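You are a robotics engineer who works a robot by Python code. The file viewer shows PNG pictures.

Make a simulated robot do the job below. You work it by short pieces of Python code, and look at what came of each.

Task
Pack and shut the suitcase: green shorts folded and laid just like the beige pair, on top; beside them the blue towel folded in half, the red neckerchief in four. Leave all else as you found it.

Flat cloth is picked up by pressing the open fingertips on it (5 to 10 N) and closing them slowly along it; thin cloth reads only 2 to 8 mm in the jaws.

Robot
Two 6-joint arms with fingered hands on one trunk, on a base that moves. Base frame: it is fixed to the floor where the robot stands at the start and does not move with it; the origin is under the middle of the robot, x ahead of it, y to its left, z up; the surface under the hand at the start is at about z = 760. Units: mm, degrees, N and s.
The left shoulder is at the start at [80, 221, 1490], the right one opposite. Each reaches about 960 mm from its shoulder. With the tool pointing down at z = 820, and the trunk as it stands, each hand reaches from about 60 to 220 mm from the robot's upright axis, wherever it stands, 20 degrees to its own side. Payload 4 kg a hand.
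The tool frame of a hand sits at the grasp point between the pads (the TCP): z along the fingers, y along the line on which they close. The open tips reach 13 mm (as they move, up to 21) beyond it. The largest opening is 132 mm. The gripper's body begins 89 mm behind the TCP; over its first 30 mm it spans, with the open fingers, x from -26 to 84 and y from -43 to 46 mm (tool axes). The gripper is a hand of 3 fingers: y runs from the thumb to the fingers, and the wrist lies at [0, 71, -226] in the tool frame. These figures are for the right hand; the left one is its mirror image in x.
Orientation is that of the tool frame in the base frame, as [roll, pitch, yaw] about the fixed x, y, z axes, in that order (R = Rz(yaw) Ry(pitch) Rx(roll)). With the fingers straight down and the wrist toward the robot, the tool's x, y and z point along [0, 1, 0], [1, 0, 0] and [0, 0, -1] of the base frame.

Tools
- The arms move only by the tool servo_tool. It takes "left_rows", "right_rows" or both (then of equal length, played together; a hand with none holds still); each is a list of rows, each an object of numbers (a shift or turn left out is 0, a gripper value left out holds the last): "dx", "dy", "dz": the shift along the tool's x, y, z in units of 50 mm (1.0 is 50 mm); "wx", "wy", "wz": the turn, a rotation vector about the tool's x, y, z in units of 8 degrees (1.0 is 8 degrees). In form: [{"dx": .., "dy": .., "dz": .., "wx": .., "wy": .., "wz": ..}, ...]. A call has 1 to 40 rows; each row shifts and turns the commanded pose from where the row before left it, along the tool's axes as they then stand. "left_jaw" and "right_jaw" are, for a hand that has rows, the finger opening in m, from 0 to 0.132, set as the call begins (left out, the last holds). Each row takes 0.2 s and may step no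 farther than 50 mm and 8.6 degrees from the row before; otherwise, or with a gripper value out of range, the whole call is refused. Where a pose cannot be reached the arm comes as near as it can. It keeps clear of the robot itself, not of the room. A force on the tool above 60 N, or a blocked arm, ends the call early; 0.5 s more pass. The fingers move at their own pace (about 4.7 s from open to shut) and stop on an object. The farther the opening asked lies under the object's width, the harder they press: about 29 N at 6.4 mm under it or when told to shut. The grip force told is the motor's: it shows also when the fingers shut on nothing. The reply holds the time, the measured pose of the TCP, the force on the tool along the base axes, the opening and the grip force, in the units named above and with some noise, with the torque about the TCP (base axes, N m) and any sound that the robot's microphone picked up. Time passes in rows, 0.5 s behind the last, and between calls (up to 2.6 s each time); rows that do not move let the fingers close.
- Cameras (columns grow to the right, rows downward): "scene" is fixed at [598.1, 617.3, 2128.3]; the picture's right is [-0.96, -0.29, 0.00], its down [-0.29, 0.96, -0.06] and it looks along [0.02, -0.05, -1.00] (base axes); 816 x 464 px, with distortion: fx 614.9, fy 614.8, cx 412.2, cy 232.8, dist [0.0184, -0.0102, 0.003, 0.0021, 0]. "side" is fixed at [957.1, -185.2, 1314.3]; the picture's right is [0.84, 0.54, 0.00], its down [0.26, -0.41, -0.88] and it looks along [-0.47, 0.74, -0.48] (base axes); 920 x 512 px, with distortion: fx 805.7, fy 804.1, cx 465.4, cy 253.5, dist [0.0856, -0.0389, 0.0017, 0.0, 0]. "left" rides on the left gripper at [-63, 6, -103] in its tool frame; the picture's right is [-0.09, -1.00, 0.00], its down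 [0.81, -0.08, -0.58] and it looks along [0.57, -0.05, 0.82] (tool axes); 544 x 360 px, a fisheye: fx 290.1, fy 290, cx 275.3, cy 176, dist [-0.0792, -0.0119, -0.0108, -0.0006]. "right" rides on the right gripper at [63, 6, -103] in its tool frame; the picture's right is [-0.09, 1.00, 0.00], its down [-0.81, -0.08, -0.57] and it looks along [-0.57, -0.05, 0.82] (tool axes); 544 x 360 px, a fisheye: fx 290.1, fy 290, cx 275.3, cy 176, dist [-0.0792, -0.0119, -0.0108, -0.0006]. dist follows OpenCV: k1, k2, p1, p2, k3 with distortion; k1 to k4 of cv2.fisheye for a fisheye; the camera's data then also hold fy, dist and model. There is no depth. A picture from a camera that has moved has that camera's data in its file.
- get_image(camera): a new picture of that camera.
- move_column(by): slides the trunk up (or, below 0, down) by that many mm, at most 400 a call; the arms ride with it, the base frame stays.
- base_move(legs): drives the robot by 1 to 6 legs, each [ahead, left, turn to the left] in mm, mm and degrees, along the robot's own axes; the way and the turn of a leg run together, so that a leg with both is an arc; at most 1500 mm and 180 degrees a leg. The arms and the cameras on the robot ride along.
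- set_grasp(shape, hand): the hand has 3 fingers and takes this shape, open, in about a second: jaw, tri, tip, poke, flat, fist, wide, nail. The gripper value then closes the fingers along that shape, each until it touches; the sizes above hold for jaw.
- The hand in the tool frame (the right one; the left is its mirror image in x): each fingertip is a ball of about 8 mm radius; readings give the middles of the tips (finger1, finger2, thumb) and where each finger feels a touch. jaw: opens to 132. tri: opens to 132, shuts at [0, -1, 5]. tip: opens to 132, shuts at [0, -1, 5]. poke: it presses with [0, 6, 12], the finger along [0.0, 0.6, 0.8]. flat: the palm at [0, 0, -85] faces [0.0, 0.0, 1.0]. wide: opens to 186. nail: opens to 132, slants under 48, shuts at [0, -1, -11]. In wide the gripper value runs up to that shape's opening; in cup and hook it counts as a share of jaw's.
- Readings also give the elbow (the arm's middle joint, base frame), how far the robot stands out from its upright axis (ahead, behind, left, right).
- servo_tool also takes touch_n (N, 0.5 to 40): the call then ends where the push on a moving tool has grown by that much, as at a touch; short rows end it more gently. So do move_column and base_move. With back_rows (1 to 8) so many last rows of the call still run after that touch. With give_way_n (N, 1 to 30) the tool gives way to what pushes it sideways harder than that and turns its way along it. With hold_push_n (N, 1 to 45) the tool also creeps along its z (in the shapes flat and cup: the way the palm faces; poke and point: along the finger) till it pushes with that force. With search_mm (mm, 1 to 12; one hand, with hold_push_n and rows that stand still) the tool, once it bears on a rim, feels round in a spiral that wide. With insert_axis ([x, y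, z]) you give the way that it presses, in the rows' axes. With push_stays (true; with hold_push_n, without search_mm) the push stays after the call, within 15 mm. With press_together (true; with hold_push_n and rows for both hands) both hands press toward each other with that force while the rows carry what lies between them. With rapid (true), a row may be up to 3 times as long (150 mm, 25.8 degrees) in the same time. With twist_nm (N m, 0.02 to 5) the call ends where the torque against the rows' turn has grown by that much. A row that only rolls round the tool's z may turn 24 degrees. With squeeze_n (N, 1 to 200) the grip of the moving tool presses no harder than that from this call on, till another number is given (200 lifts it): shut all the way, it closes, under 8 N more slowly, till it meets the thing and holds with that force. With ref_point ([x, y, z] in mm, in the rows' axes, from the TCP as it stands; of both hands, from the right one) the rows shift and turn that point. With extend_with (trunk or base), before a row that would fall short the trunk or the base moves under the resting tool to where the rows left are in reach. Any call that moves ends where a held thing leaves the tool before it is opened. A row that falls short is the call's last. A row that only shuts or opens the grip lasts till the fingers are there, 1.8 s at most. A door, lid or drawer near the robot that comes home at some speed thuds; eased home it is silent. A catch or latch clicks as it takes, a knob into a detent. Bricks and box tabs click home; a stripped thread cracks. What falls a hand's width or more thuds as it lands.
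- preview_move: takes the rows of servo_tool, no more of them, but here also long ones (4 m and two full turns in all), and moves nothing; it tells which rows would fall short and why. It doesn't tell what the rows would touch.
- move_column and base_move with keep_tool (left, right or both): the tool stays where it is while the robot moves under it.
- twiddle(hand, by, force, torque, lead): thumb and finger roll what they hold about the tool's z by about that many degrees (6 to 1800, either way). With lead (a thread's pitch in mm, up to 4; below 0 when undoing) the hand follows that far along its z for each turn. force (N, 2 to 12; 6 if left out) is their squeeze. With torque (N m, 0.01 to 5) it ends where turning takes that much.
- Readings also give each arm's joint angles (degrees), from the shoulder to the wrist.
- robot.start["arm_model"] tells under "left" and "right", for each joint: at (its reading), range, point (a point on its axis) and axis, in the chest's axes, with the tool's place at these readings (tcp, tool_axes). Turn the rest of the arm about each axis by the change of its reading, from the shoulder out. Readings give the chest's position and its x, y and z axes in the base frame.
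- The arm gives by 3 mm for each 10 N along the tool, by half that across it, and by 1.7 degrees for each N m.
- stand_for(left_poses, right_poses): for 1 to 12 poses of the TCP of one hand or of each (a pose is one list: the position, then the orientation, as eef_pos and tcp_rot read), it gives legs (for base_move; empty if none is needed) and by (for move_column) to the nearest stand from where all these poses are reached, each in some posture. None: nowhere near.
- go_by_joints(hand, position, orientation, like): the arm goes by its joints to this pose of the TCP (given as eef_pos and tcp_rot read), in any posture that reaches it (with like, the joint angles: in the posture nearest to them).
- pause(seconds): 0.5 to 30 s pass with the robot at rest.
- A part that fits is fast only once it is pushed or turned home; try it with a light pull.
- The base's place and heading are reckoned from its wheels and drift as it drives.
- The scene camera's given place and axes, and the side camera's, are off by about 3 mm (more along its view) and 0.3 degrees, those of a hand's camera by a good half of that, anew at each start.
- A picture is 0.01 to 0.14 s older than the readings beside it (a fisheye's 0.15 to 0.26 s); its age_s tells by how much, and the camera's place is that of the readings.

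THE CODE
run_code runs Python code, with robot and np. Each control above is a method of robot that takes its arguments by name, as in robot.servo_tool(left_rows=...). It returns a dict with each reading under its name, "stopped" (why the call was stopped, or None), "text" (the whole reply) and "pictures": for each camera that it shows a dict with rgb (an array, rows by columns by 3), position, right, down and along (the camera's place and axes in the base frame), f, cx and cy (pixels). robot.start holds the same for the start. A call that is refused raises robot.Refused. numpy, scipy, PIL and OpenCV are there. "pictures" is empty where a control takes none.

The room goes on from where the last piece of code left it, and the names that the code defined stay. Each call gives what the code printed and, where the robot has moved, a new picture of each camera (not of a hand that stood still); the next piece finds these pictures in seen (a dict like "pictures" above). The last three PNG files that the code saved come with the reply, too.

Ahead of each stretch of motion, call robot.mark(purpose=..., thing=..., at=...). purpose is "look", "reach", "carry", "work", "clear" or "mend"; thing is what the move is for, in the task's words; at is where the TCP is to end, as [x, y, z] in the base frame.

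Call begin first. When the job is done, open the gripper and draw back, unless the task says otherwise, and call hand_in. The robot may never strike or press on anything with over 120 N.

Request:
begin()

```text
The code runs in /workdir/runs/start0.
time_s: 0.0
left_eef_pos: [728.6, 221.7, 949.0]
left_tcp_rot: [151.4, 0.1, 90.0]
left_contact_force: [0.0, 0.0, 0.0]
left_moment: [0.0, 0.0, 0.0]
left_gripper_width: 131.9
left_gripper_force: 0.0
left_shape: jaw
left_fingertips: [[-12.3, 73.9, 5.1], [12.4, 74.2, 4.4], [-0.4, -75.4, 4.2]]
left_joint angles: [0.0, 36.9, 0.0, 54.6, 0.0, -102.7, 0.0]
left_elbow: [336.0, 221.0, 1212.0]
right_eef_pos: [558.2, 104.2, 948.4]
right_tcp_rot: [180.0, 0.1, 89.9]
right_contact_force: [0.0, 0.0, 0.0]
right_moment: [0.0, 0.0, 0.0]
right_gripper_width: 131.9
right_gripper_force: 0.0
right_shape: jaw
right_fingertips: [[12.4, 73.5, 5.0], [-12.4, 74.4, 4.6], [0.1, -75.7, 3.7]]
right_joint angles: [-30.7, 47.2, 0.0, 34.7, 21.4, -115.8, 34.3]
right_elbow: [338.0, -67.0, 1262.0]
trunk travel left (down, up): [-742.0, 98.0]
robot x, y, heading: [2.5, 3.8, -0.0]
stands out: [810.0, 290.0, 290.0, 320.0]
chest position: [5.3, 1.4, 1489.4]
chest axes: [[1.0, 0.0, -0.0035], [0.0, 1.0, -0.0009], [0.0035, 0.0009, 1.0]]
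at 0 s; pictures: scene, right, left, side
```

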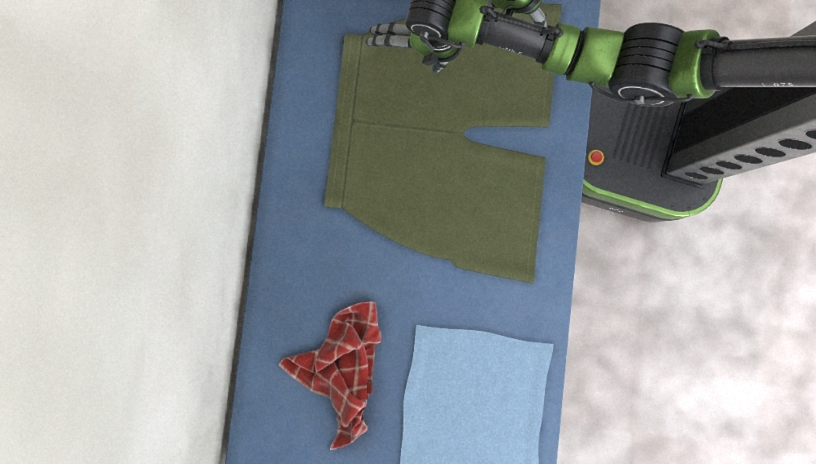

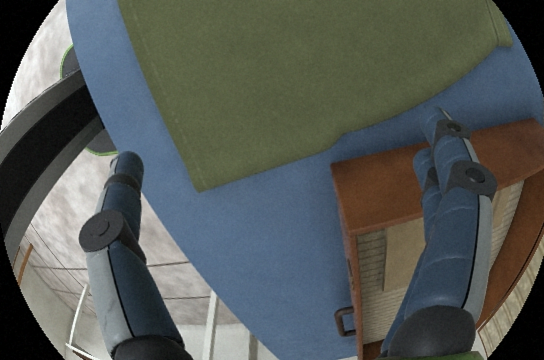

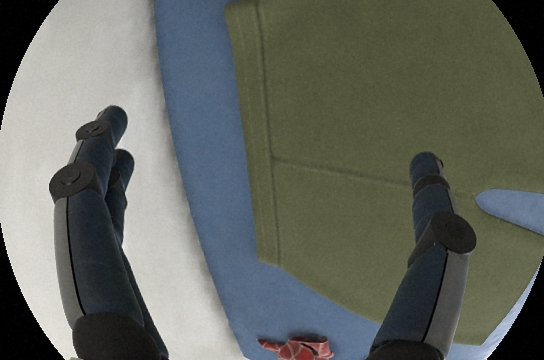

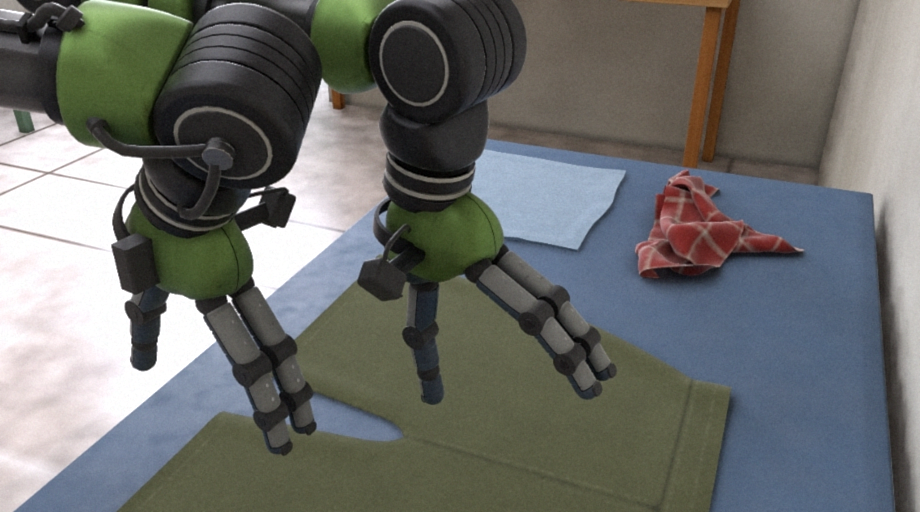

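```python
import numpy as np, cv2, json, os
from PIL import Image
s=robot.start
for k,v in s.items():
    if k not in('pictures',): print(k, v)
for c,p in s['pictures'].items():
    print(c,{k:(v if k!='rgb' else v.shape) for k,v in p.items()})
print([m for m in dir(robot) if not m.startswith('_')])
print(os.getcwd(), os.listdir('.'))
def big(img,name,k=2,box=None):
    if box: img=img[box[1]:box[3],box[0]:box[2]]
    Image.fromarray(cv2.resize(img,None,fx=k,fy=k,interpolation=cv2.INTER_CUBIC)).save(name)
big(s['pictures']['right']['rgb'],'r.png',3)
big(s['pictures']['scene']['rgb'],'s.png',2)
```

```text
stopped None
text time_s: 0.0
left_eef_pos: [728.6, 221.7, 949.0]
left_tcp_rot: [151.4, 0.1, 90.0]
left_contact_force: [0.0, 0.0, 0.0]
left_moment: [0.0, 0.0, 0.0]
left_gripper_width: 131.9
left_gripper_force: 0.0
left_shape: jaw
left_fingertips: [[-12.3, 73.9, 5.1], [12.4, 74.2, 4.4], [-0.4, -75.4, 4.2]]
left_joint angles: [0.0, 36.9, 0.0, 54.6, 0.0, -102.7, 0.0]
left_elbow: [336.0, 221.0, 1212.0]
right_eef_pos: [558.2, 104.2, 948.4]
right_tcp_rot: [180.0, 0.1, 89.9]
right_contact_force: [0.0, 0.0, 0.0]
right_moment: [0.0, 0.0, 0.0]
right_gripper_width: 131.9
right_gripper_force: 0.0
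right_shape: jaw
right_fingertips: [[12.4, 73.5, 5.0], [-12.4, 74.4, 4.6], [0.1, -75.7, 3.7]]
right_joint angles: [-30.7, 47.2, 0.0, 34.7, 21.4, -115.8, 34.3]
right_elbow: [338.0, -67.0, 1262.0]
trunk travel left (down, up): [-742.0, 98.0]
robot x, y, heading: [2.5, 3.8, -0.0]
stands out: [810.0, 290.0, 290.0, 320.0]
chest position: [5.3, 1.4, 1489.4]
chest axes: [[1.0, 0.0, -0.0035], [0.0, 1.0, -0.0009], [0.0035, 0.0009, 1.0]]
time_s 0.0
left_eef_pos [728.6, 221.7, 949.0]
left_tcp_rot [151.4, 0.1, 90.0]
left_contact_force [0.0, 0.0, 0.0]
left_moment [0.0, 0.0, 0.0]
left_gripper_width 131.9
left_gripper_force 0.0
left_shape jaw
left_fingertips [[-12.3, 73.9, 5.1], [12.4, 74.2, 4.4], [-0.4, -75.4, 4.2]]
left_joint angles [0.0, 36.9, 0.0, 54.6, 0.0, -102.7, 0.0]
left_elbow [336.0, 221.0, 1212.0]
right_eef_pos [558.2, 104.2, 948.4]
right_tcp_rot [180.0, 0.1, 89.9]
right_contact_force [0.0, 0.0, 0.0]
right_moment [0.0, 0.0, 0.0]
right_gripper_width 131.9
right_gripper_force 0.0
right_shape jaw
right_fingertips [[12.4, 73.5, 5.0], [-12.4, 74.4, 4.6], [0.1, -75.7, 3.7]]
right_joint angles [-30.7, 47.2, 0.0, 34.7, 21.4, -115.8, 34.3]
right_elbow [338.0, -67.0, 1262.0]
trunk travel left (down, up) [-742.0, 98.0]
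robot x, y, heading [2.5, 3.8, -0.0]
stands out [810.0, 290.0, 290.0, 320.0]
chest position [5.3, 1.4, 1489.4]
chest axes [[1.0, 0.0, -0.0035], [0.0, 1.0, -0.0009], [0.0035, 0.0009, 1.0]]
arm_model {'left': {'at': [0.01, 36.91, 0.0, 54.63, 0.0, -102.73, -0.04], 'range': [[-107.0, 107.0], [-66.0, 124.0], [0.0, 0.0], [2.0, 147.0], [-164.0, 164.0], [-115.0, 115.0], [-172.0, 172.0]], 'point': [[74.4, 219.3, 104.2], [74.7, 219.4, 0.6], [142.6, 219.5, -89.1], [331.2, 219.7, -275.5], [441.8, 219.8, -310.2], [674.2, 219.8, -303.1], [660.9, 219.9, -371.8]], 'axis': [[-0.0035, -0.0009, 1.0], [0.0001, -1.0, -0.0009], [0.0, 0.0, 0.0], [0.0001, -1.0, -0.0009], [-0.9995, -0.0001, -0.0304], [0.0001, -1.0, -0.0009], [0.1906, -0.0008, 0.9817]], 'slides': [False, False, False, False, False, False, False], 'tcp': [721.8, 220.0, -534.7], 'tool_axes': [[0.0005, 1.0, 0.0007], [0.8745, -0.0008, 0.485], [0.485, 0.0004, -0.8745]]}, 'right': {'at': [-30.75, 47.15, 0.0, 34.72, 21.39, -115.85, 34.33], 'range': [[-107.0, 107.0], [-66.0, 124.0], [0.0, 0.0], [2.0, 147.0], [-164.0, 164.0], [-115.0, 115.0], [-172.0, 172.0]], 'point': [[74.4, -222.3, 103.8], [74.7, -222.2, 0.2], [145.9, -180.0, -76.0], [334.0, -68.3, -225.9], [422.7, -15.6, -278.6], [620.7, 102.2, -310.7], [576.0, 102.3, -364.6]], 'axis': [[0.0035, 0.0009, -1.0], [0.5112, -0.8594, 0.001], [0.0, 0.0, 0.0], [0.5112, -0.8594, 0.001], [0.8513, 0.5062, -0.1378], [0.433, -0.8262, -0.3603], [-0.6378, 0.0016, -0.7702]], 'slides': [False, False, False, False, False, False, False], 'tcp': [551.4, 102.5, -536.7], 'tool_axes': [[0.0016, 1.0, 0.0008], [1.0, -0.0016, 0.0065], [0.0065, 0.0008, -1.0]]}}
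scene {'position': array([ 598.1,  617.3, 2128.3]), 'right': array([-0.9566, -0.2913,  0.    ]), 'down': array([-0.2909,  0.9551, -0.0556]), 'along': array([ 0.0162, -0.0532, -0.9985]), 'f': 614.9, 'cx': 412.2, 'cy': 232.8, 'fy': 614.8, 'dist': array([ 0.0184, -0.0102,  0.003 ,  0.0021,  0.    ]), 'model': 'radial', 'age_s': 0.099, 'rgb': (464, 816, 3)}
right {'position': array([ 564.2,  168.2, 1050.3]), 'right': array([ 9.956e-01, -9.350e-02,  7.000e-04]), 'down': array([-0.0769, -0.8142,  0.5755]), 'along': array([-0.0532, -0.5731, -0.8178]), 'f': 290.1, 'cx': 275.3, 'cy': 176.0, 'fy': 290.0, 'dist': array([-0.0792, -0.0119, -0.0108, -0.0006]), 'model': 'fisheye', 'age_s': 0.184, 'rgb': (360, 544, 3)}
left {'position': array([ 685.8,  157.9, 1041.8]), 'right': array([-0.8737, -0.0933, -0.4775]), 'down': array([-0.3427,  0.8146,  0.468 ]), 'along': array([ 0.3453,  0.5725, -0.7437]), 'f': 290.1, 'cx': 275.3, 'cy': 176.0, 'fy': 290.0, 'dist': array([-0.0792, -0.0119, -0.0108, -0.0006]), 'model': 'fisheye', 'age_s': 0.249, 'rgb': (360, 544, 3)}
side {'position': array([ 957.1, -185.2, 1314.3]), 'right': array([0.8402, 0.5423, 0.    ]), 'down': array([ 0.262 , -0.406 , -0.8755]), 'along': array([-0.4748,  0.7356, -0.4832]), 'f': 805.7, 'cx': 465.4, 'cy': 253.5, 'fy': 804.1, 'dist': array([ 0.0856, -0.0389,  0.0017,  0.    ,  0.    ]), 'model': 'radial', 'age_s': 0.082, 'rgb': (512, 920, 3)}
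['Refused', 'start']
/workdir/runs/start0 ['now.json', '.link', '.new', '.mark', '.shown', 'printed.txt', 'pics']
at 0 s; pictures: r.png, s.png
```

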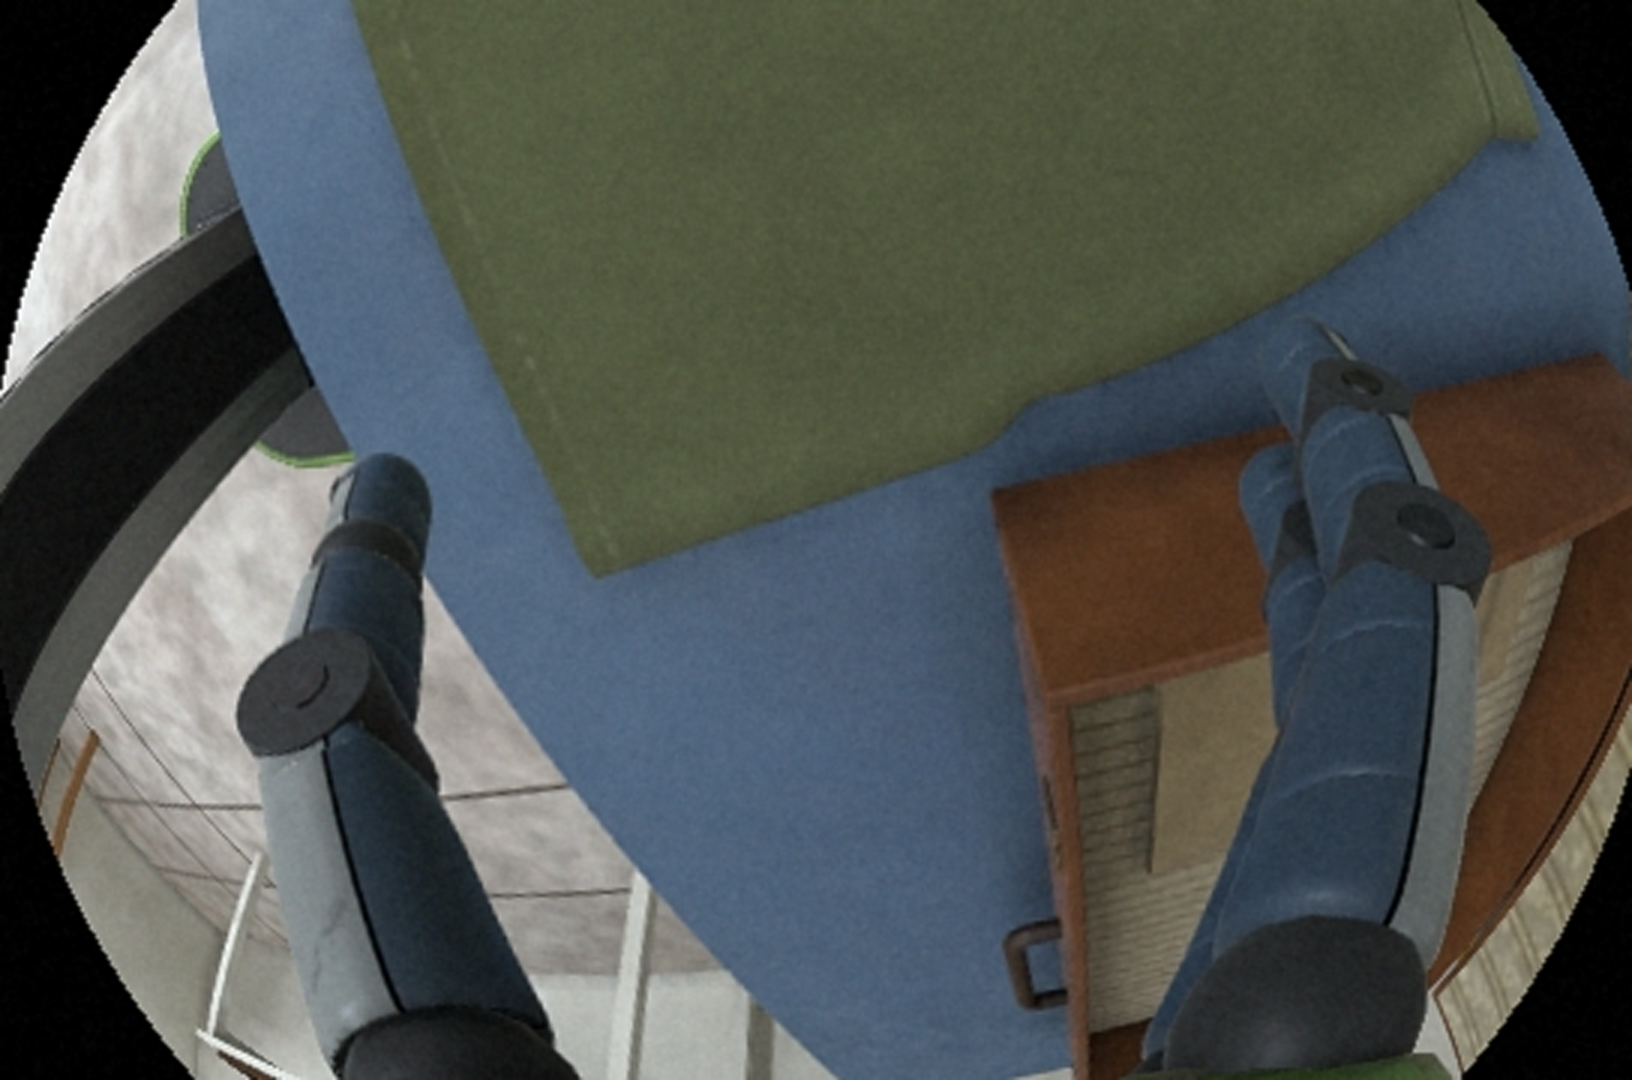

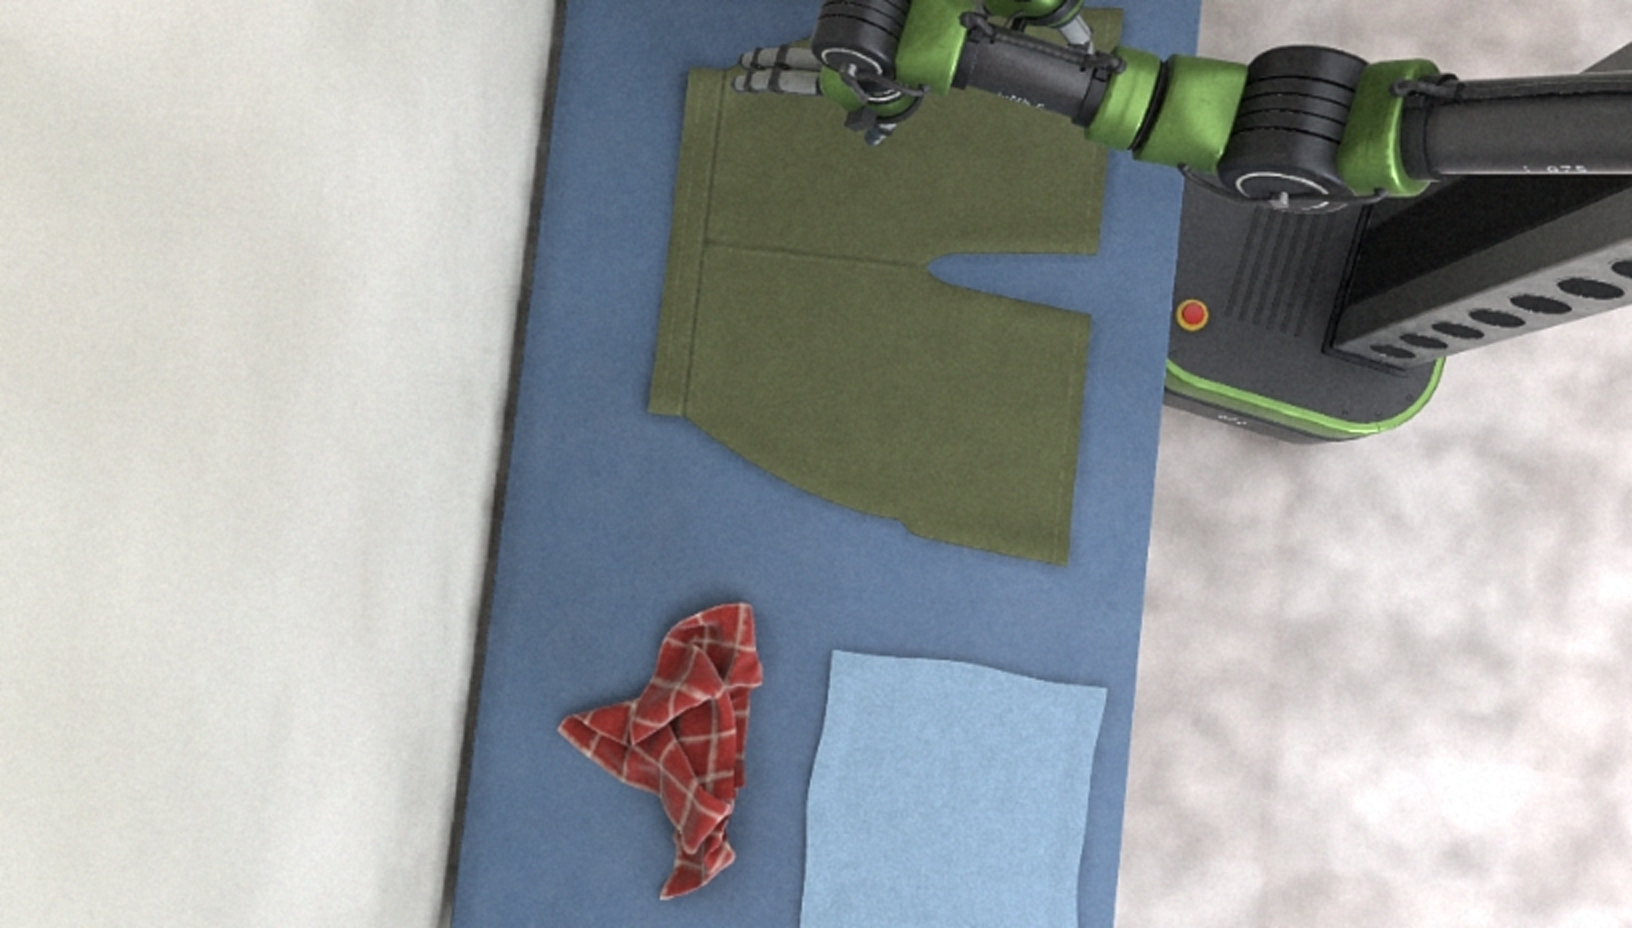

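```python
from scipy.spatial.transform import Rotation as Rot, Slerp
def camR(p): return np.array([p['right'],p['down'],p['along']],float)
def Kof(p): return np.array([[p['f'],0,p['cx']],[0,p.get('fy',p['f']),p['cy']],[0,0,1.]])
def proj(p,X):
    X=np.asarray(X,float); sh=X.shape[:-1]
    c=(X.reshape(-1,3)-p['position'])@camR(p).T
    d=np.array(p['dist'])
    if p['model']=='fisheye':
        r=np.hypot(c[:,0],c[:,1]); th=np.arctan2(r,c[:,2])
        td=th*(1+d[0]*th**2+d[1]*th**4+d[2]*th**6+d[3]*th**8)
        k=td/np.maximum(r,1e-9); x=c[:,0]*k; y=c[:,1]*k
        bad=th>1.25
    else:
        x0=c[:,0]/c[:,2]; y0=c[:,1]/c[:,2]; r2=x0**2+y0**2
        g=1+d[0]*r2+d[1]*r2**2+d[4]*r2**3
        x=x0*g+2*d[2]*x0*y0+d[3]*(r2+2*x0**2); y=y0*g+d[2]*(r2+2*y0**2)+2*d[3]*x0*y0
        bad=(c[:,2]<=0)|(r2>1.0)
    u=np.stack([x*p['f']+p['cx'],y*p.get('fy',p['f'])+p['cy']],-1); u[bad]=-1e4
    return u.reshape(sh+(2,))
def ray(p,uv):
    uv=np.asarray(uv,float).reshape(-1,1,2)
    if p['model']=='fisheye':
        x=(uv[:,0,0]-p['cx'])/p['f']; y=(uv[:,0,1]-p['cy'])/p['fy']; td=np.hypot(x,y); d=p['dist']
        ths=np.linspace(0,1.3,2000); tds=ths*(1+d[0]*ths**2+d[1]*ths**4+d[2]*ths**6+d[3]*ths**8)
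        m=np.argmax(tds); th=np.interp(td,tds[:m+1],ths[:m+1])
        k=np.sin(th)/np.maximum(td,1e-9); c=np.stack([x*k,y*k,np.cos(th)],-1)
    else:
        n=cv2.undistortPoints(uv,Kof(p),np.array(p['dist'],float)).reshape(-1,2)
        c=np.c_[n,np.ones(len(n))]; c/=np.linalg.norm(c,axis=1)[:,None]
    return c@camR(p)
def onz(p,uv,z=760):
    r=ray(p,uv); t=(z-p['position'][2])/r[:,2]
    return np.round(p['position']+r*t[:,None],1)
def tri(obs):
    A=np.zeros((3,3));b=np.zeros(3);L=[]
    for p,uv in obs:
        r=ray(p,uv)[0]; M=np.eye(3)-np.outer(r,r); A+=M; b+=M@p['position']; L.append((M,p['position']))
    X=np.linalg.solve(A,b)
    return np.round(X,1),[round(float(np.linalg.norm(M@(X-o))),1) for M,o in L]
def ortho(p,name,xr=(200,1000),yr=(-700,1400),z=760,k=0.8,grid=100,marks=()):
    # picture: up=+x, left=+y
    xs=np.arange(xr[1],xr[0],-1/k); ys=np.arange(yr[1],yr[0],-1/k)
    Y,X=np.meshgrid(ys,xs); uv=proj(p,np.stack([X,Y,np.full_like(X,z)],-1)).astype(np.float32)
    im=cv2.remap(p['rgb'],uv[...,0],uv[...,1],cv2.INTER_CUBIC); raw=im.copy()
    if grid:
        ov=im.copy()
        for x in range(int(np.ceil(xr[0]/grid)*grid),int(xr[1])+1,grid):
            r=int(round((xr[1]-x)*k)); cv2.line(ov,(0,r),(im.shape[1],r),(255,255,0),1); cv2.putText(im,str(x),(2,r-2),0,0.45,(255,255,0),1);cv2.putText(ov,str(x),(2,r-2),0,0.45,(255,255,0),1)
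        for y in range(int(np.ceil(yr[0]/grid)*grid),int(yr[1])+1,grid):
            c=int(round((yr[1]-y)*k)); cv2.line(ov,(c,0),(c,im.shape[0]),(255,255,0),1); cv2.putText(im,str(y),(c+2,12),0,0.45,(255,255,0),1);cv2.putText(ov,str(y),(c+2,12),0,0.45,(255,255,0),1)
        im=cv2.addWeighted(im,0.7,ov,0.3,0)
    for m in marks: cv2.circle(im,(int(round((yr[1]-m[1])*k)),int(round((xr[1]-m[0])*k))),4,(255,0,255),1)
    if name: Image.fromarray(im).save(name)
    return raw
P0=s['pictures']
ortho(P0['scene'],'o1.png',xr=(100,1100),yr=(0,1400),k=1)
ortho(P0['right'],'o2.png',xr=(100,1100),yr=(-900,500),k=1)
ortho(P0['side'],'o3.png',xr=(0,1000),yr=(100,1600),k=1)
```

```text
at 0 s; pictures: o1.png, o2.png, o3.png
```

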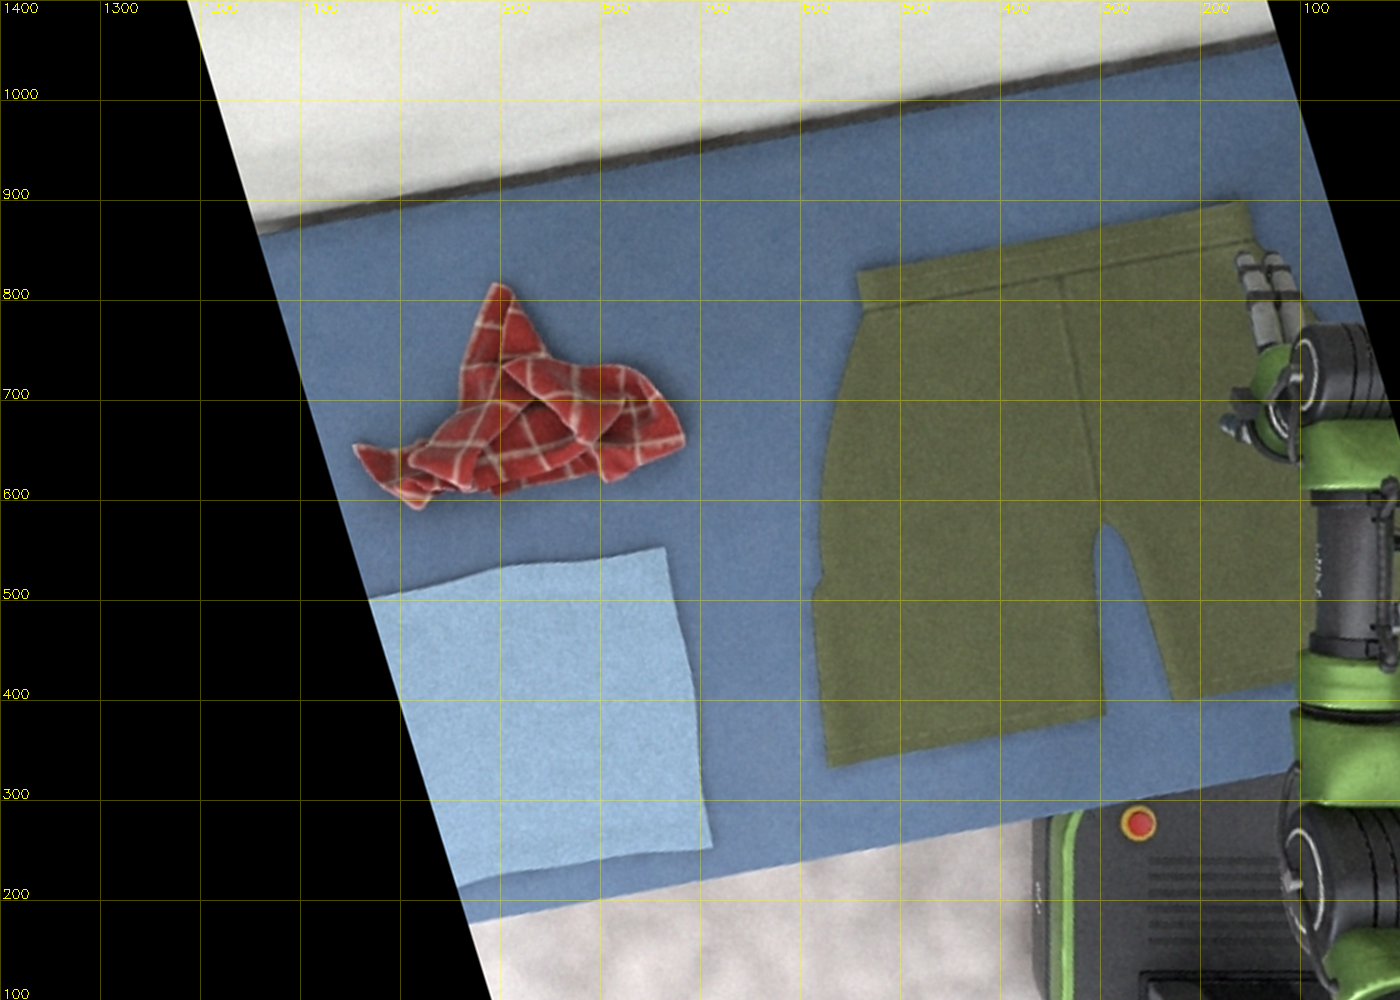

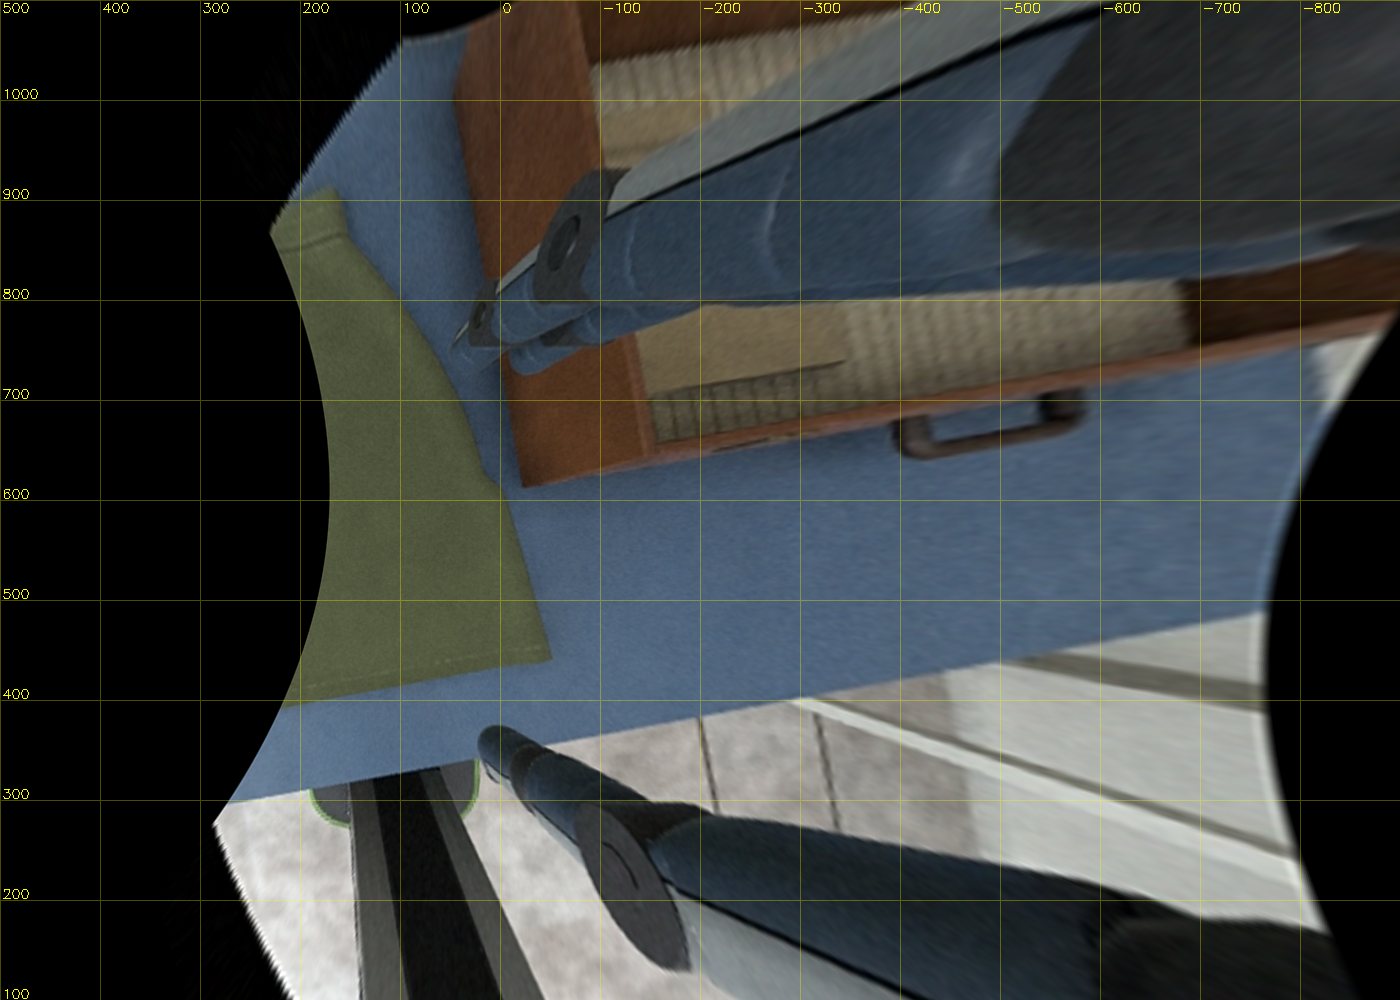

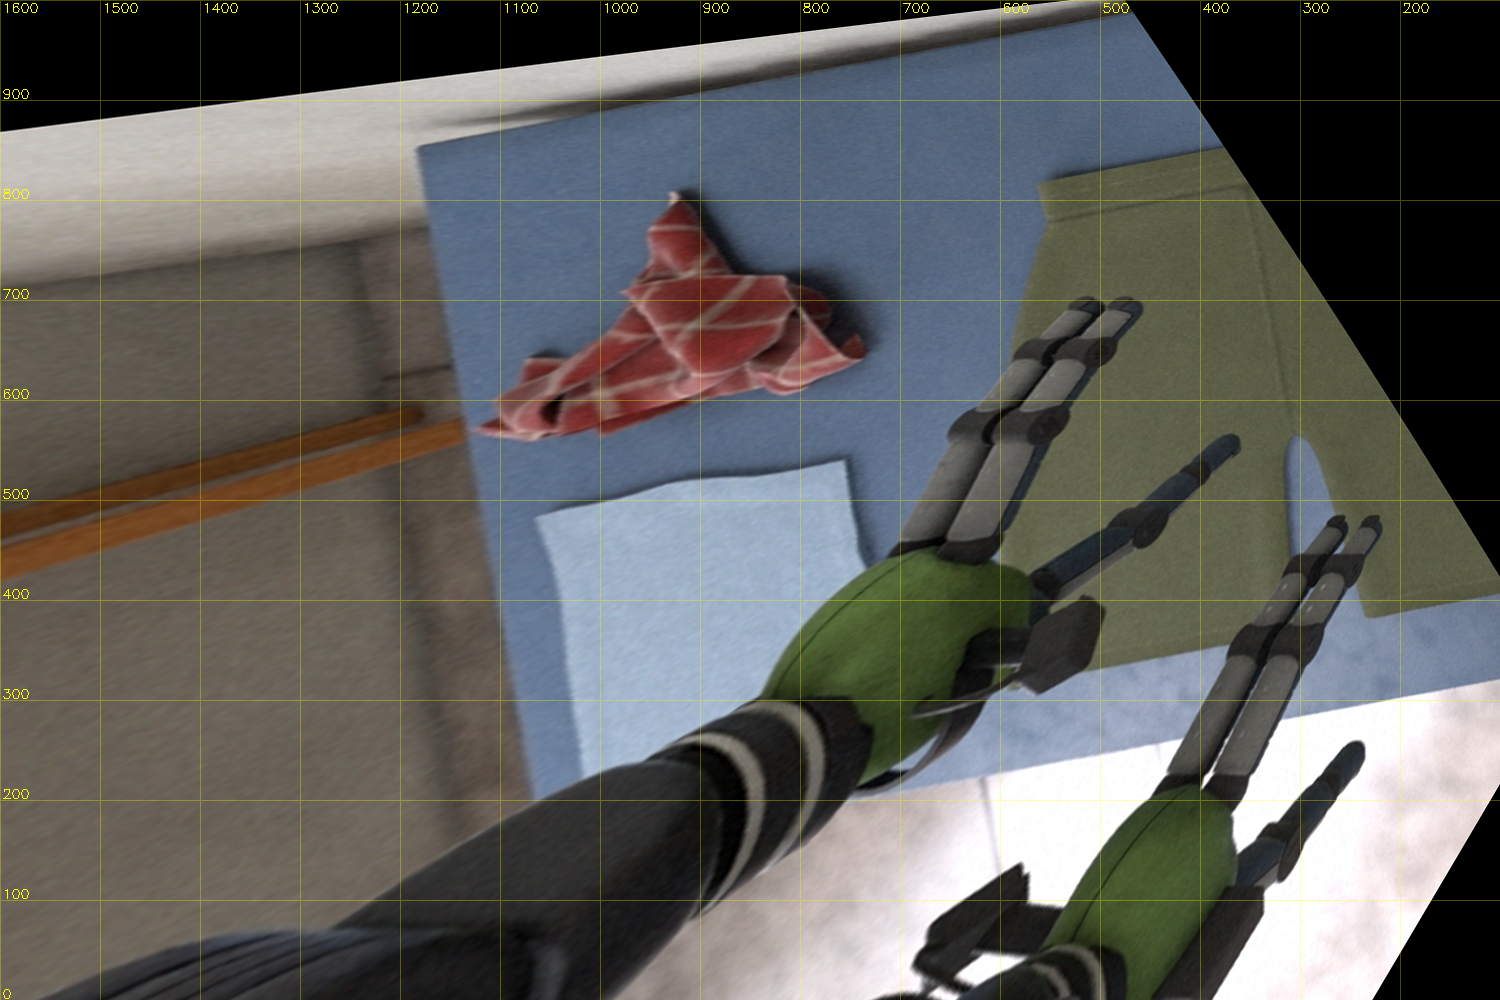

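```python
from scipy.optimize import least_squares
AM=s['arm_model']
def fk_chest(h,q,allp=False):
    m=AM[h]; R=np.eye(3); t=np.zeros(3); pts=[]
    for i in range(7):
        p=np.array(m['point'][i]); pts.append(R@p+t)
        a=np.array(m['axis'][i])
        if not a.any(): continue
        Ri=Rot.from_rotvec(a/np.linalg.norm(a)*np.radians(q[i]-m['at'][i])).as_matrix()
        t=t+R@(p-Ri@p); R=R@Ri
    P=R@np.array(m['tcp'])+t; T=R@np.array(m['tool_axes']).T
    return (P,T,pts) if allp else (P,T)
ST=dict(s)
def chest(st=None):
    st=st or ST
    return np.array(st['chest position']),np.array(st['chest axes']).T
def E(rpy): return Rot.from_euler('xyz',rpy,degrees=True).as_matrix()
def RPY(R): return [float(x) for x in np.round(Rot.from_matrix(R).as_euler('xyz',degrees=True),2)]
def pose(h): return np.array(ST[h+'_eef_pos'],float),E(ST[h+'_tcp_rot'])
for h in('left','right'):
    P,T,pts=fk_chest(h,ST[h+'_joint angles'],True); c,C=chest()
    print(h,c+C@P,RPY(C@T),pose(h)[0]); print(np.round([c+C@p for p in pts]))
    print('tool frame pts',np.round([T.T@(p-P) for p in pts[5:]],1), np.round(T.T@np.array(AM[h]['axis'][6]),3))
TH=np.radians(10.6)
def onzT(p,uv,z=760):
    X=onz(p,uv,z); return np.round(np.c_[X[:,0]*np.cos(TH)+X[:,1]*np.sin(TH),-X[:,0]*np.sin(TH)+X[:,1]*np.cos(TH)],1)
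print(onzT(P0['scene'],[(600,2),(578,225),(557,460),(283,2),(255,230),(227,460)]))
print(onzT(P0['scene'],[(344.5,34.5),(324.5,206),(534,282),(545,157.5),(549.5,126.5),(561,5),(464,133.5),(416.5,325),(553,344)]))
```

```text
left [725.11958266 220.86958884 951.68355207] [151.2, 0.0, 90.0] [728.6 221.7 949. ]
[[  80.  221. 1593.]
 [  80.  221. 1490.]
 [ 148.  221. 1400.]
 [ 335.  221. 1212.]
 [ 446.  221. 1177.]
 [ 678.  221. 1183.]
 [ 665.  221. 1115.]]
tool frame pts [[-1.000e-01  7.070e+01 -2.256e+02]
 [-0.000e+00  2.570e+01 -1.720e+02]] [ 0.     0.643 -0.766]
right [555.55819657 103.37679942 951.03934708] [179.77, -0.06, 89.86] [558.2 104.2 948.4]
[[  80. -221. 1593.]
 [  80. -221. 1490.]
 [ 151. -179. 1413.]
 [ 339.  -67. 1263.]
 [ 427.  -15. 1210.]
 [ 625.  103. 1177.]
 [ 581.  103. 1123.]]
tool frame pts [[  -0.    70.8 -225.5]
 [  -0.    25.7 -171.9]] [-0.001 -0.644  0.765]
[[ 345.  -148.5]
 [ 345.4  362.7]
 [ 343.6  876.6]
 [1060.9  -70.3]
 [1059.   453.2]
 [1056.1  956.3]]
[[ 912.8  -10.7]
 [ 911.4  382.9]
 [ 429.9  499.5]
 [ 432.9  219.9]
 [ 429.9  148.9]
 [ 431.9 -132.1]
 [ 618.9  185.7]
 [ 678.   622.5]
 [ 375.4  629.9]]
at 0 s; pictures: none, as the robot has not moved
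```

```python
IDX=[0,1,3,4,5,6]
def ik_chest(h,P,T,q0=None,tries=6):
    m=AM[h]; rg=np.array(m['range'])[IDX]; best=None
    sg=1 if h=='left' else -1
    seeds=[] if q0 is None else [np.array(q0)[IDX]]
    if tries>1 or q0 is None:
        seeds+= [np.array(x,float) for x in [(0,35,55,0,-90,0),(0,35,55,0,-60,90),(0,35,55,0,-60,-90),(0,35,55,0,-40,160),(0,35,55,0,-40,-160),(0,35,55,60,-80,0),(0,35,55,-60,-80,0)]][:max(tries,1)]
    def f(x):
        q=np.zeros(7); q[IDX]=x; p,t=fk_chest(h,q)
        return np.r_[p-P,Rot.from_matrix(t@T.T).as_rotvec()*300]
    for x0 in seeds:
        r=least_squares(f,np.clip(x0,rg[:,0]+.1,rg[:,1]-.1),bounds=(rg[:,0],rg[:,1]),max_nfev=40,xtol=1e-5,ftol=1e-5)
        e=np.linalg.norm(r.fun)
        if best is None or e<best[0]: best=(e,r.x)
        if e<0.5: break
    q=np.zeros(7); q[IDX]=best[1]
    return best[0],q
# fast analytic-ish IK: wrist centre + 3 wrist axes
def ik_all(h,P,T):
    sg=1 if h=='left' else -1
    W=P+T@np.array([0,70.7,-225.6]); S=np.array([74.6,219.4 if h=='left' else -222.2,0.4])
    return W,S
def Rdown(yaw,tilt=0,roll=0):
    # yaw: direction of tool y (thumb->fingers) in the frame; tilt>0: fingers lean toward +tool y ; roll>0: fingers lean toward +tool x
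    return E([180,0,90+yaw])@Rot.from_euler('x',-tilt,degrees=True).as_matrix()@Rot.from_euler('y',roll,degrees=True).as_matrix()
print(RPY(Rdown(0,28.6)))
import time
t=time.time()
for dz in (90,0,-100):
  print('trunk',dz)
  for yaw in (0,45,90,135,180,-135,-90,-45):
    line=''
    for x in (300,400,500,600,700,800,900):
        e,q=ik_chest('left',np.array([x,221,760-1489-dz]),Rdown(yaw),tries=5)
        line+=(' %4d:%4d/%4d'%(x,q[5],q[6]) if e<1 else ' %4d:   ----  '%x)
    print('%5d'%yaw,line)
print(time.time()-t)
```

```text
[151.4, 0.0, 90.0]
trunk 90
    0   300: -96/   0  400: -88/   0  500:   ----    600:   ----    700:   ----    800:   ----    900:   ----  
   45   300: -91/  28  400: -85/  28  500:   ----    600:   ----    700:   ----    800:   ----    900:   ----  
   90   300: -75/  55  400: -71/  58  500:   ----    600:   ----    700:   ----    800:   ----    900:   ----  
  135   300: -46/  85  400: -43/  91  500: -38/  86  600:   ----    700:   ----    800:   ----    900:   ----  
  180   300:   ----    400:   ----    500:   ----    600:   ----    700:   ----    800:   ----    900:   ----  
 -135   300: -46/ -85  400: -43/ -91  500: -38/ -87  600:   ----    700:   ----    800:   ----    900:   ----  
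  -90   300: -75/ -55  400: -71/ -58  500:   ----    600:   ----    700:   ----    800:   ----    900:   ----  
  -45   300: -91/ -28  400: -85/ -28  500:   ----    600:   ----    700:   ----    800:   ----    900:   ----  
trunk 0
    0   300:-114/   0  400:-113/   0  500:-102/   0  600:   ----    700:   ----    800:   ----    900:   ----  
   45   300:-107/  34  400:-106/  37  500: -98/  35  600:   ----    700:   ----    800:   ----    900:   ----  
   90   300: -88/  65  400: -86/  70  500: -81/  70  600:   ----    700:   ----    800:   ----    900:   ----  
  135   300: -57/  99  400: -56/ 107  500: -54/ 109  600: -47/ 104  700:   ----    800:   ----    900:   ----  
  180   300:   ----    400:   ----    500:   ----    600:   ----    700:   ----    800:   ----    900:   ----  
 -135   300: -56/ -99  400: -55/-107  500: -53/-109  600: -47/-104  700:   ----    800:   ----    900:   ----  
  -90   300: -87/ -66  400: -85/ -70  500: -81/ -70  600:   ----    700:   ----    800:   ----    900:   ----  
  -45   300:-107/ -35  400:-105/ -37  500: -98/ -35  600:   ----    700:   ----    800:   ----    900:   ----  
trunk -100
    0   300:   ----    400:   ----    500:   ----    600:-105/   0  700:   ----    800:   ----    900:   ----  
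   45   300:   ----    400:   ----    500:   ----    600:-105/  39  700:   ----    800:   ----    900:   ----  
   90   300:-100/  75  400: -99/  81  500: -96/  82  600: -89/  79  700:   ----    800:   ----    900:   ----  
  135   300: -68/ 110  400: -69/ 118  500: -68/ 121  600: -64/ 120  700: -52/ 111  800:   ----    900:   ----  
  180   300:   ----    400:   ----    500:   ----    600:   ----    700:   ----    800:   ----    900:   ----  
 -135   300: -68/-110  400: -69/-118  500: -68/-121  600: -63/-120  700: -52/-112  800:   ----    900:   ----  
  -90   300:-100/ -76  400: -99/ -81  500: -96/ -82  600: -89/ -79  700:   ----    800:   ----    900:   ----  
  -45   300:   ----    400:   ----    500:   ----    600:-105/ -40  700:   ----    800:   ----    900:   ----  
9.618397951126099
at 0 s; pictures: none, as the robot has not moved
```

```python
def Rz(a): return Rot.from_euler('z',a,degrees=True).as_matrix()
# table frame -> reported frame: X = Rz(a) U + t
TF0=dict(a=10.6,t=np.zeros(3)); TF=dict(a=10.6,t=np.zeros(3))
def T2B(U,tf=None): tf=tf or TF; return Rz(tf['a'])@np.asarray(U,float)+tf['t']
def B2T(X,tf=None): tf=tf or TF; return Rz(-tf['a'])@(np.asarray(X,float)-tf['t'])
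def camT(p,fixed):
    tf=TF0 if fixed else TF; q=dict(p); R=Rz(-tf['a'])
    q['position']=B2T(p['position'],tf)
    for k in('right','down','along'): q[k]=R@np.array(p[k])
    return q
def shot(c):
    r=robot.get_image(camera=c)
    p=r['pictures'][c] if 'pictures' in r else r
    return camT(p,c in('scene','side'))
def tp(h):
    P,R=pose(h); return B2T(P),Rz(-TF['a'])@R
def ori(R):
    y=R[:,1]; yaw=np.degrees(np.arctan2(y[1],y[0])); return round(yaw,1),np.round(R[:,2],2)
def upd(r,show=True):
    for k,v in r.items():
        if k not in('pictures','text'): ST[k]=v
    ST['text']=r.get('text')
    if show: status(r)
    return r
def status(r=None):
    if r is not None and r.get('stopped'): print('STOPPED:',r['stopped'])
    for h in('left','right'):
        P,R=tp(h); print(' ',h,np.round(P,1),'yaw,z',*ori(R),'F',ST[h+'_contact_force'],'w',ST[h+'_gripper_width'],'gf',ST[h+'_gripper_force'],'q',np.round(ST[h+'_joint angles']).astype(int).tolist())
    if r is not None:
        known=('time_s','left_','right_','trunk travel','robot x','stands out','chest ')
        for l in r.get('text','').split('\n'):
            if not l.startswith(known): print('   >',l)
    b=ST['robot x, y, heading']; print('  t',ST['time_s'],'base',np.round(B2T([b[0],b[1],0])[:2],1),round(b[2]-TF['a'],1),'chest z',ST['chest position'][2])
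def rows_of(poses,start):
    P,R=start; rows=[]
    for p,r in poses:
        d=R.T@(p-P)/50; w=np.degrees(Rot.from_matrix(R.T@r).as_rotvec())/8
        rows.append(dict(dx=float(d[0]),dy=float(d[1]),dz=float(d[2]),wx=float(w[0]),wy=float(w[1]),wz=float(w[2]))); P,R=p,r
    return rows
def ang(R1,R2): return np.degrees(Rot.from_matrix(R1.T@R2).magnitude())
def plan(starts,ways,v=40,w=7.5,smooth=1,ease=True):
    # starts: {h:(P,R)}, ways: {h:[(P,R or None),...]} equal lengths -> {h:[poses]}
    hs=list(ways); W={}
    for h in hs:
        L=[starts[h]]
        for p,r in ways[h]: L.append((np.asarray(p,float) if p is not None else L[-1][0], r if r is not None else L[-1][1]))
        W[h]=L
    n=len(W[hs[0]]); vs=v if hasattr(v,'__len__') else [v]*(n-1)
    dur=[max(1e-3,max(max(np.linalg.norm(W[h][i+1][0]-W[h][i][0])/vs[i],ang(W[h][i][1],W[h][i+1][1])/w) for h in hs)) for i in range(n-1)]
    T=np.r_[0,np.cumsum(dur)]; tot=T[-1]
    if ease and tot>2.5:
        N=int(np.ceil(tot+1)); wts=np.ones(N); wts[0]=wts[-1]=0.5
    else:
        N=max(1,int(np.ceil(tot))); wts=np.ones(N)
    ts=np.cumsum(wts)/wts.sum()*tot; ts[-1]=tot; out={}
    for h in hs:
        PP=np.array([x[0] for x in W[h]]); sl=Slerp(T,Rot.from_matrix([x[1] for x in W[h]]))
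        f=lambda t:np.stack([np.interp(t,T,PP[:,k]) for k in range(3)],-1)
        ps=f(ts)
        if smooth:
            for j,t in enumerate(ts[:-1]):
                hw=min(smooth,t,tot-t); ps[j]=f(np.linspace(t-hw,t+hw,9)).mean(0)
        out[h]=list(zip(ps,sl(np.clip(ts,0,tot)).as_matrix()))
    return out
def go(left=None,right=None,v=40,w=7.5,smooth=1,ease=True,preview=False,still=0,show=True,start=None,**kw):
    ways={h:x for h,x in(('left',left),('right',right)) if x is not None}
    st={h:tp(h) for h in ways}
    if start: st.update(start)
    pl=plan(st,ways,v,w,smooth,ease); rows={h:rows_of(pl[h],st[h])+[{'dx':0.0}]*still for h in ways}
    N=len(next(iter(rows.values())))
    if preview:
        if N>40:
            k=int(np.ceil(N/40)); rows={h:rows_of(pl[h][::-1][::k][::-1],st[h]) for h in ways}
        r=robot.preview_move(**{h+'_rows':rows[h] for h in rows}); print(N,'rows:',r.get('text')); return r
    k=int(np.ceil(N/40)); n=int(np.ceil(N/k))
    for i in range(0,N,n):
        r=robot.servo_tool(**{h+'_rows':rows[h][i:i+n] for h in rows},**kw); upd(r,False)
        if r.get('stopped'): break
    if show: status(r)
    return r
def mark(purpose,thing,U): robot.mark(purpose=purpose,thing=thing,at=[float(x) for x in np.round(T2B(U),1)])
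status()
S0=camT(P0['scene'],True); D0=camT(P0['side'],True); R0=camT(P0['right'],False)
print('column foot',onz(S0,[(667,175),(683,105),(720,190)],250),'estop',onz(S0,[(596,157)],270))
print('case',onz(R0,[(331,164),(533,118)],760), onz(R0,[(352,233)],860))
Rl=Rdown(0,20,25)
print(RPY(Rl), Rl@np.array([-0.57,-0.05,0.82]))
go(right=[((640,-150,1060),Rdown(0,10,12)),((740,-330,1060),Rl)],preview=True)
```

```text
left [756.9  83.9 949. ] yaw,z -10.5 [ 0.47 -0.09 -0.88] F [0.0, 0.0, 0.0] w 131.9 gf 0.0 q [0, 37, 0, 55, 0, -103, 0]
  right [ 5.678e+02 -3.000e-01  9.484e+02] yaw,z -10.7 [-0. -0. -1.] F [0.0, 0.0, 0.0] w 131.9 gf 0.0 q [-31, 47, 0, 35, 21, -116, 34]
  t 0.0 base [3.2 3.3] -10.6 chest z 1489.4
column foot [[ -42.2  129.5  250. ]
 [ -71.7  -92.6  250. ]
 [-205.6  157.6  250. ]] estop [[183.4 102.2 270. ]]
case [[ 599.1 -136.4  760. ]
 [ 998.4 -139.8  760. ]] [[ 602.5 -154.   860. ]]
[158.12, -23.4, 99.06] [ 0.28958535 -0.17004846 -0.94181943]
12 rows: right hand would fall short: row 1, 2, 3, 4, 5, 6, 7, 8, 9, 10, 11, 12 (row 1: joint 5 at its end (1 is at the shoulder); short by 17.0 mm and 2.0 degrees; no clear posture reaches the last pose from here; it does with the tool turned by [9.0, -26.0, -12.0] degrees about the base axes; with extend_with the robot looks for a place from which the rows are in reach)
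right fingertips at the last pose, as now bent (base frame): [[852.0, -164.0, 1087.0], [859.0, -185.0, 1077.0], [718.0, -201.0, 1032.0]]
at 0 s; pictures: scene, side
```

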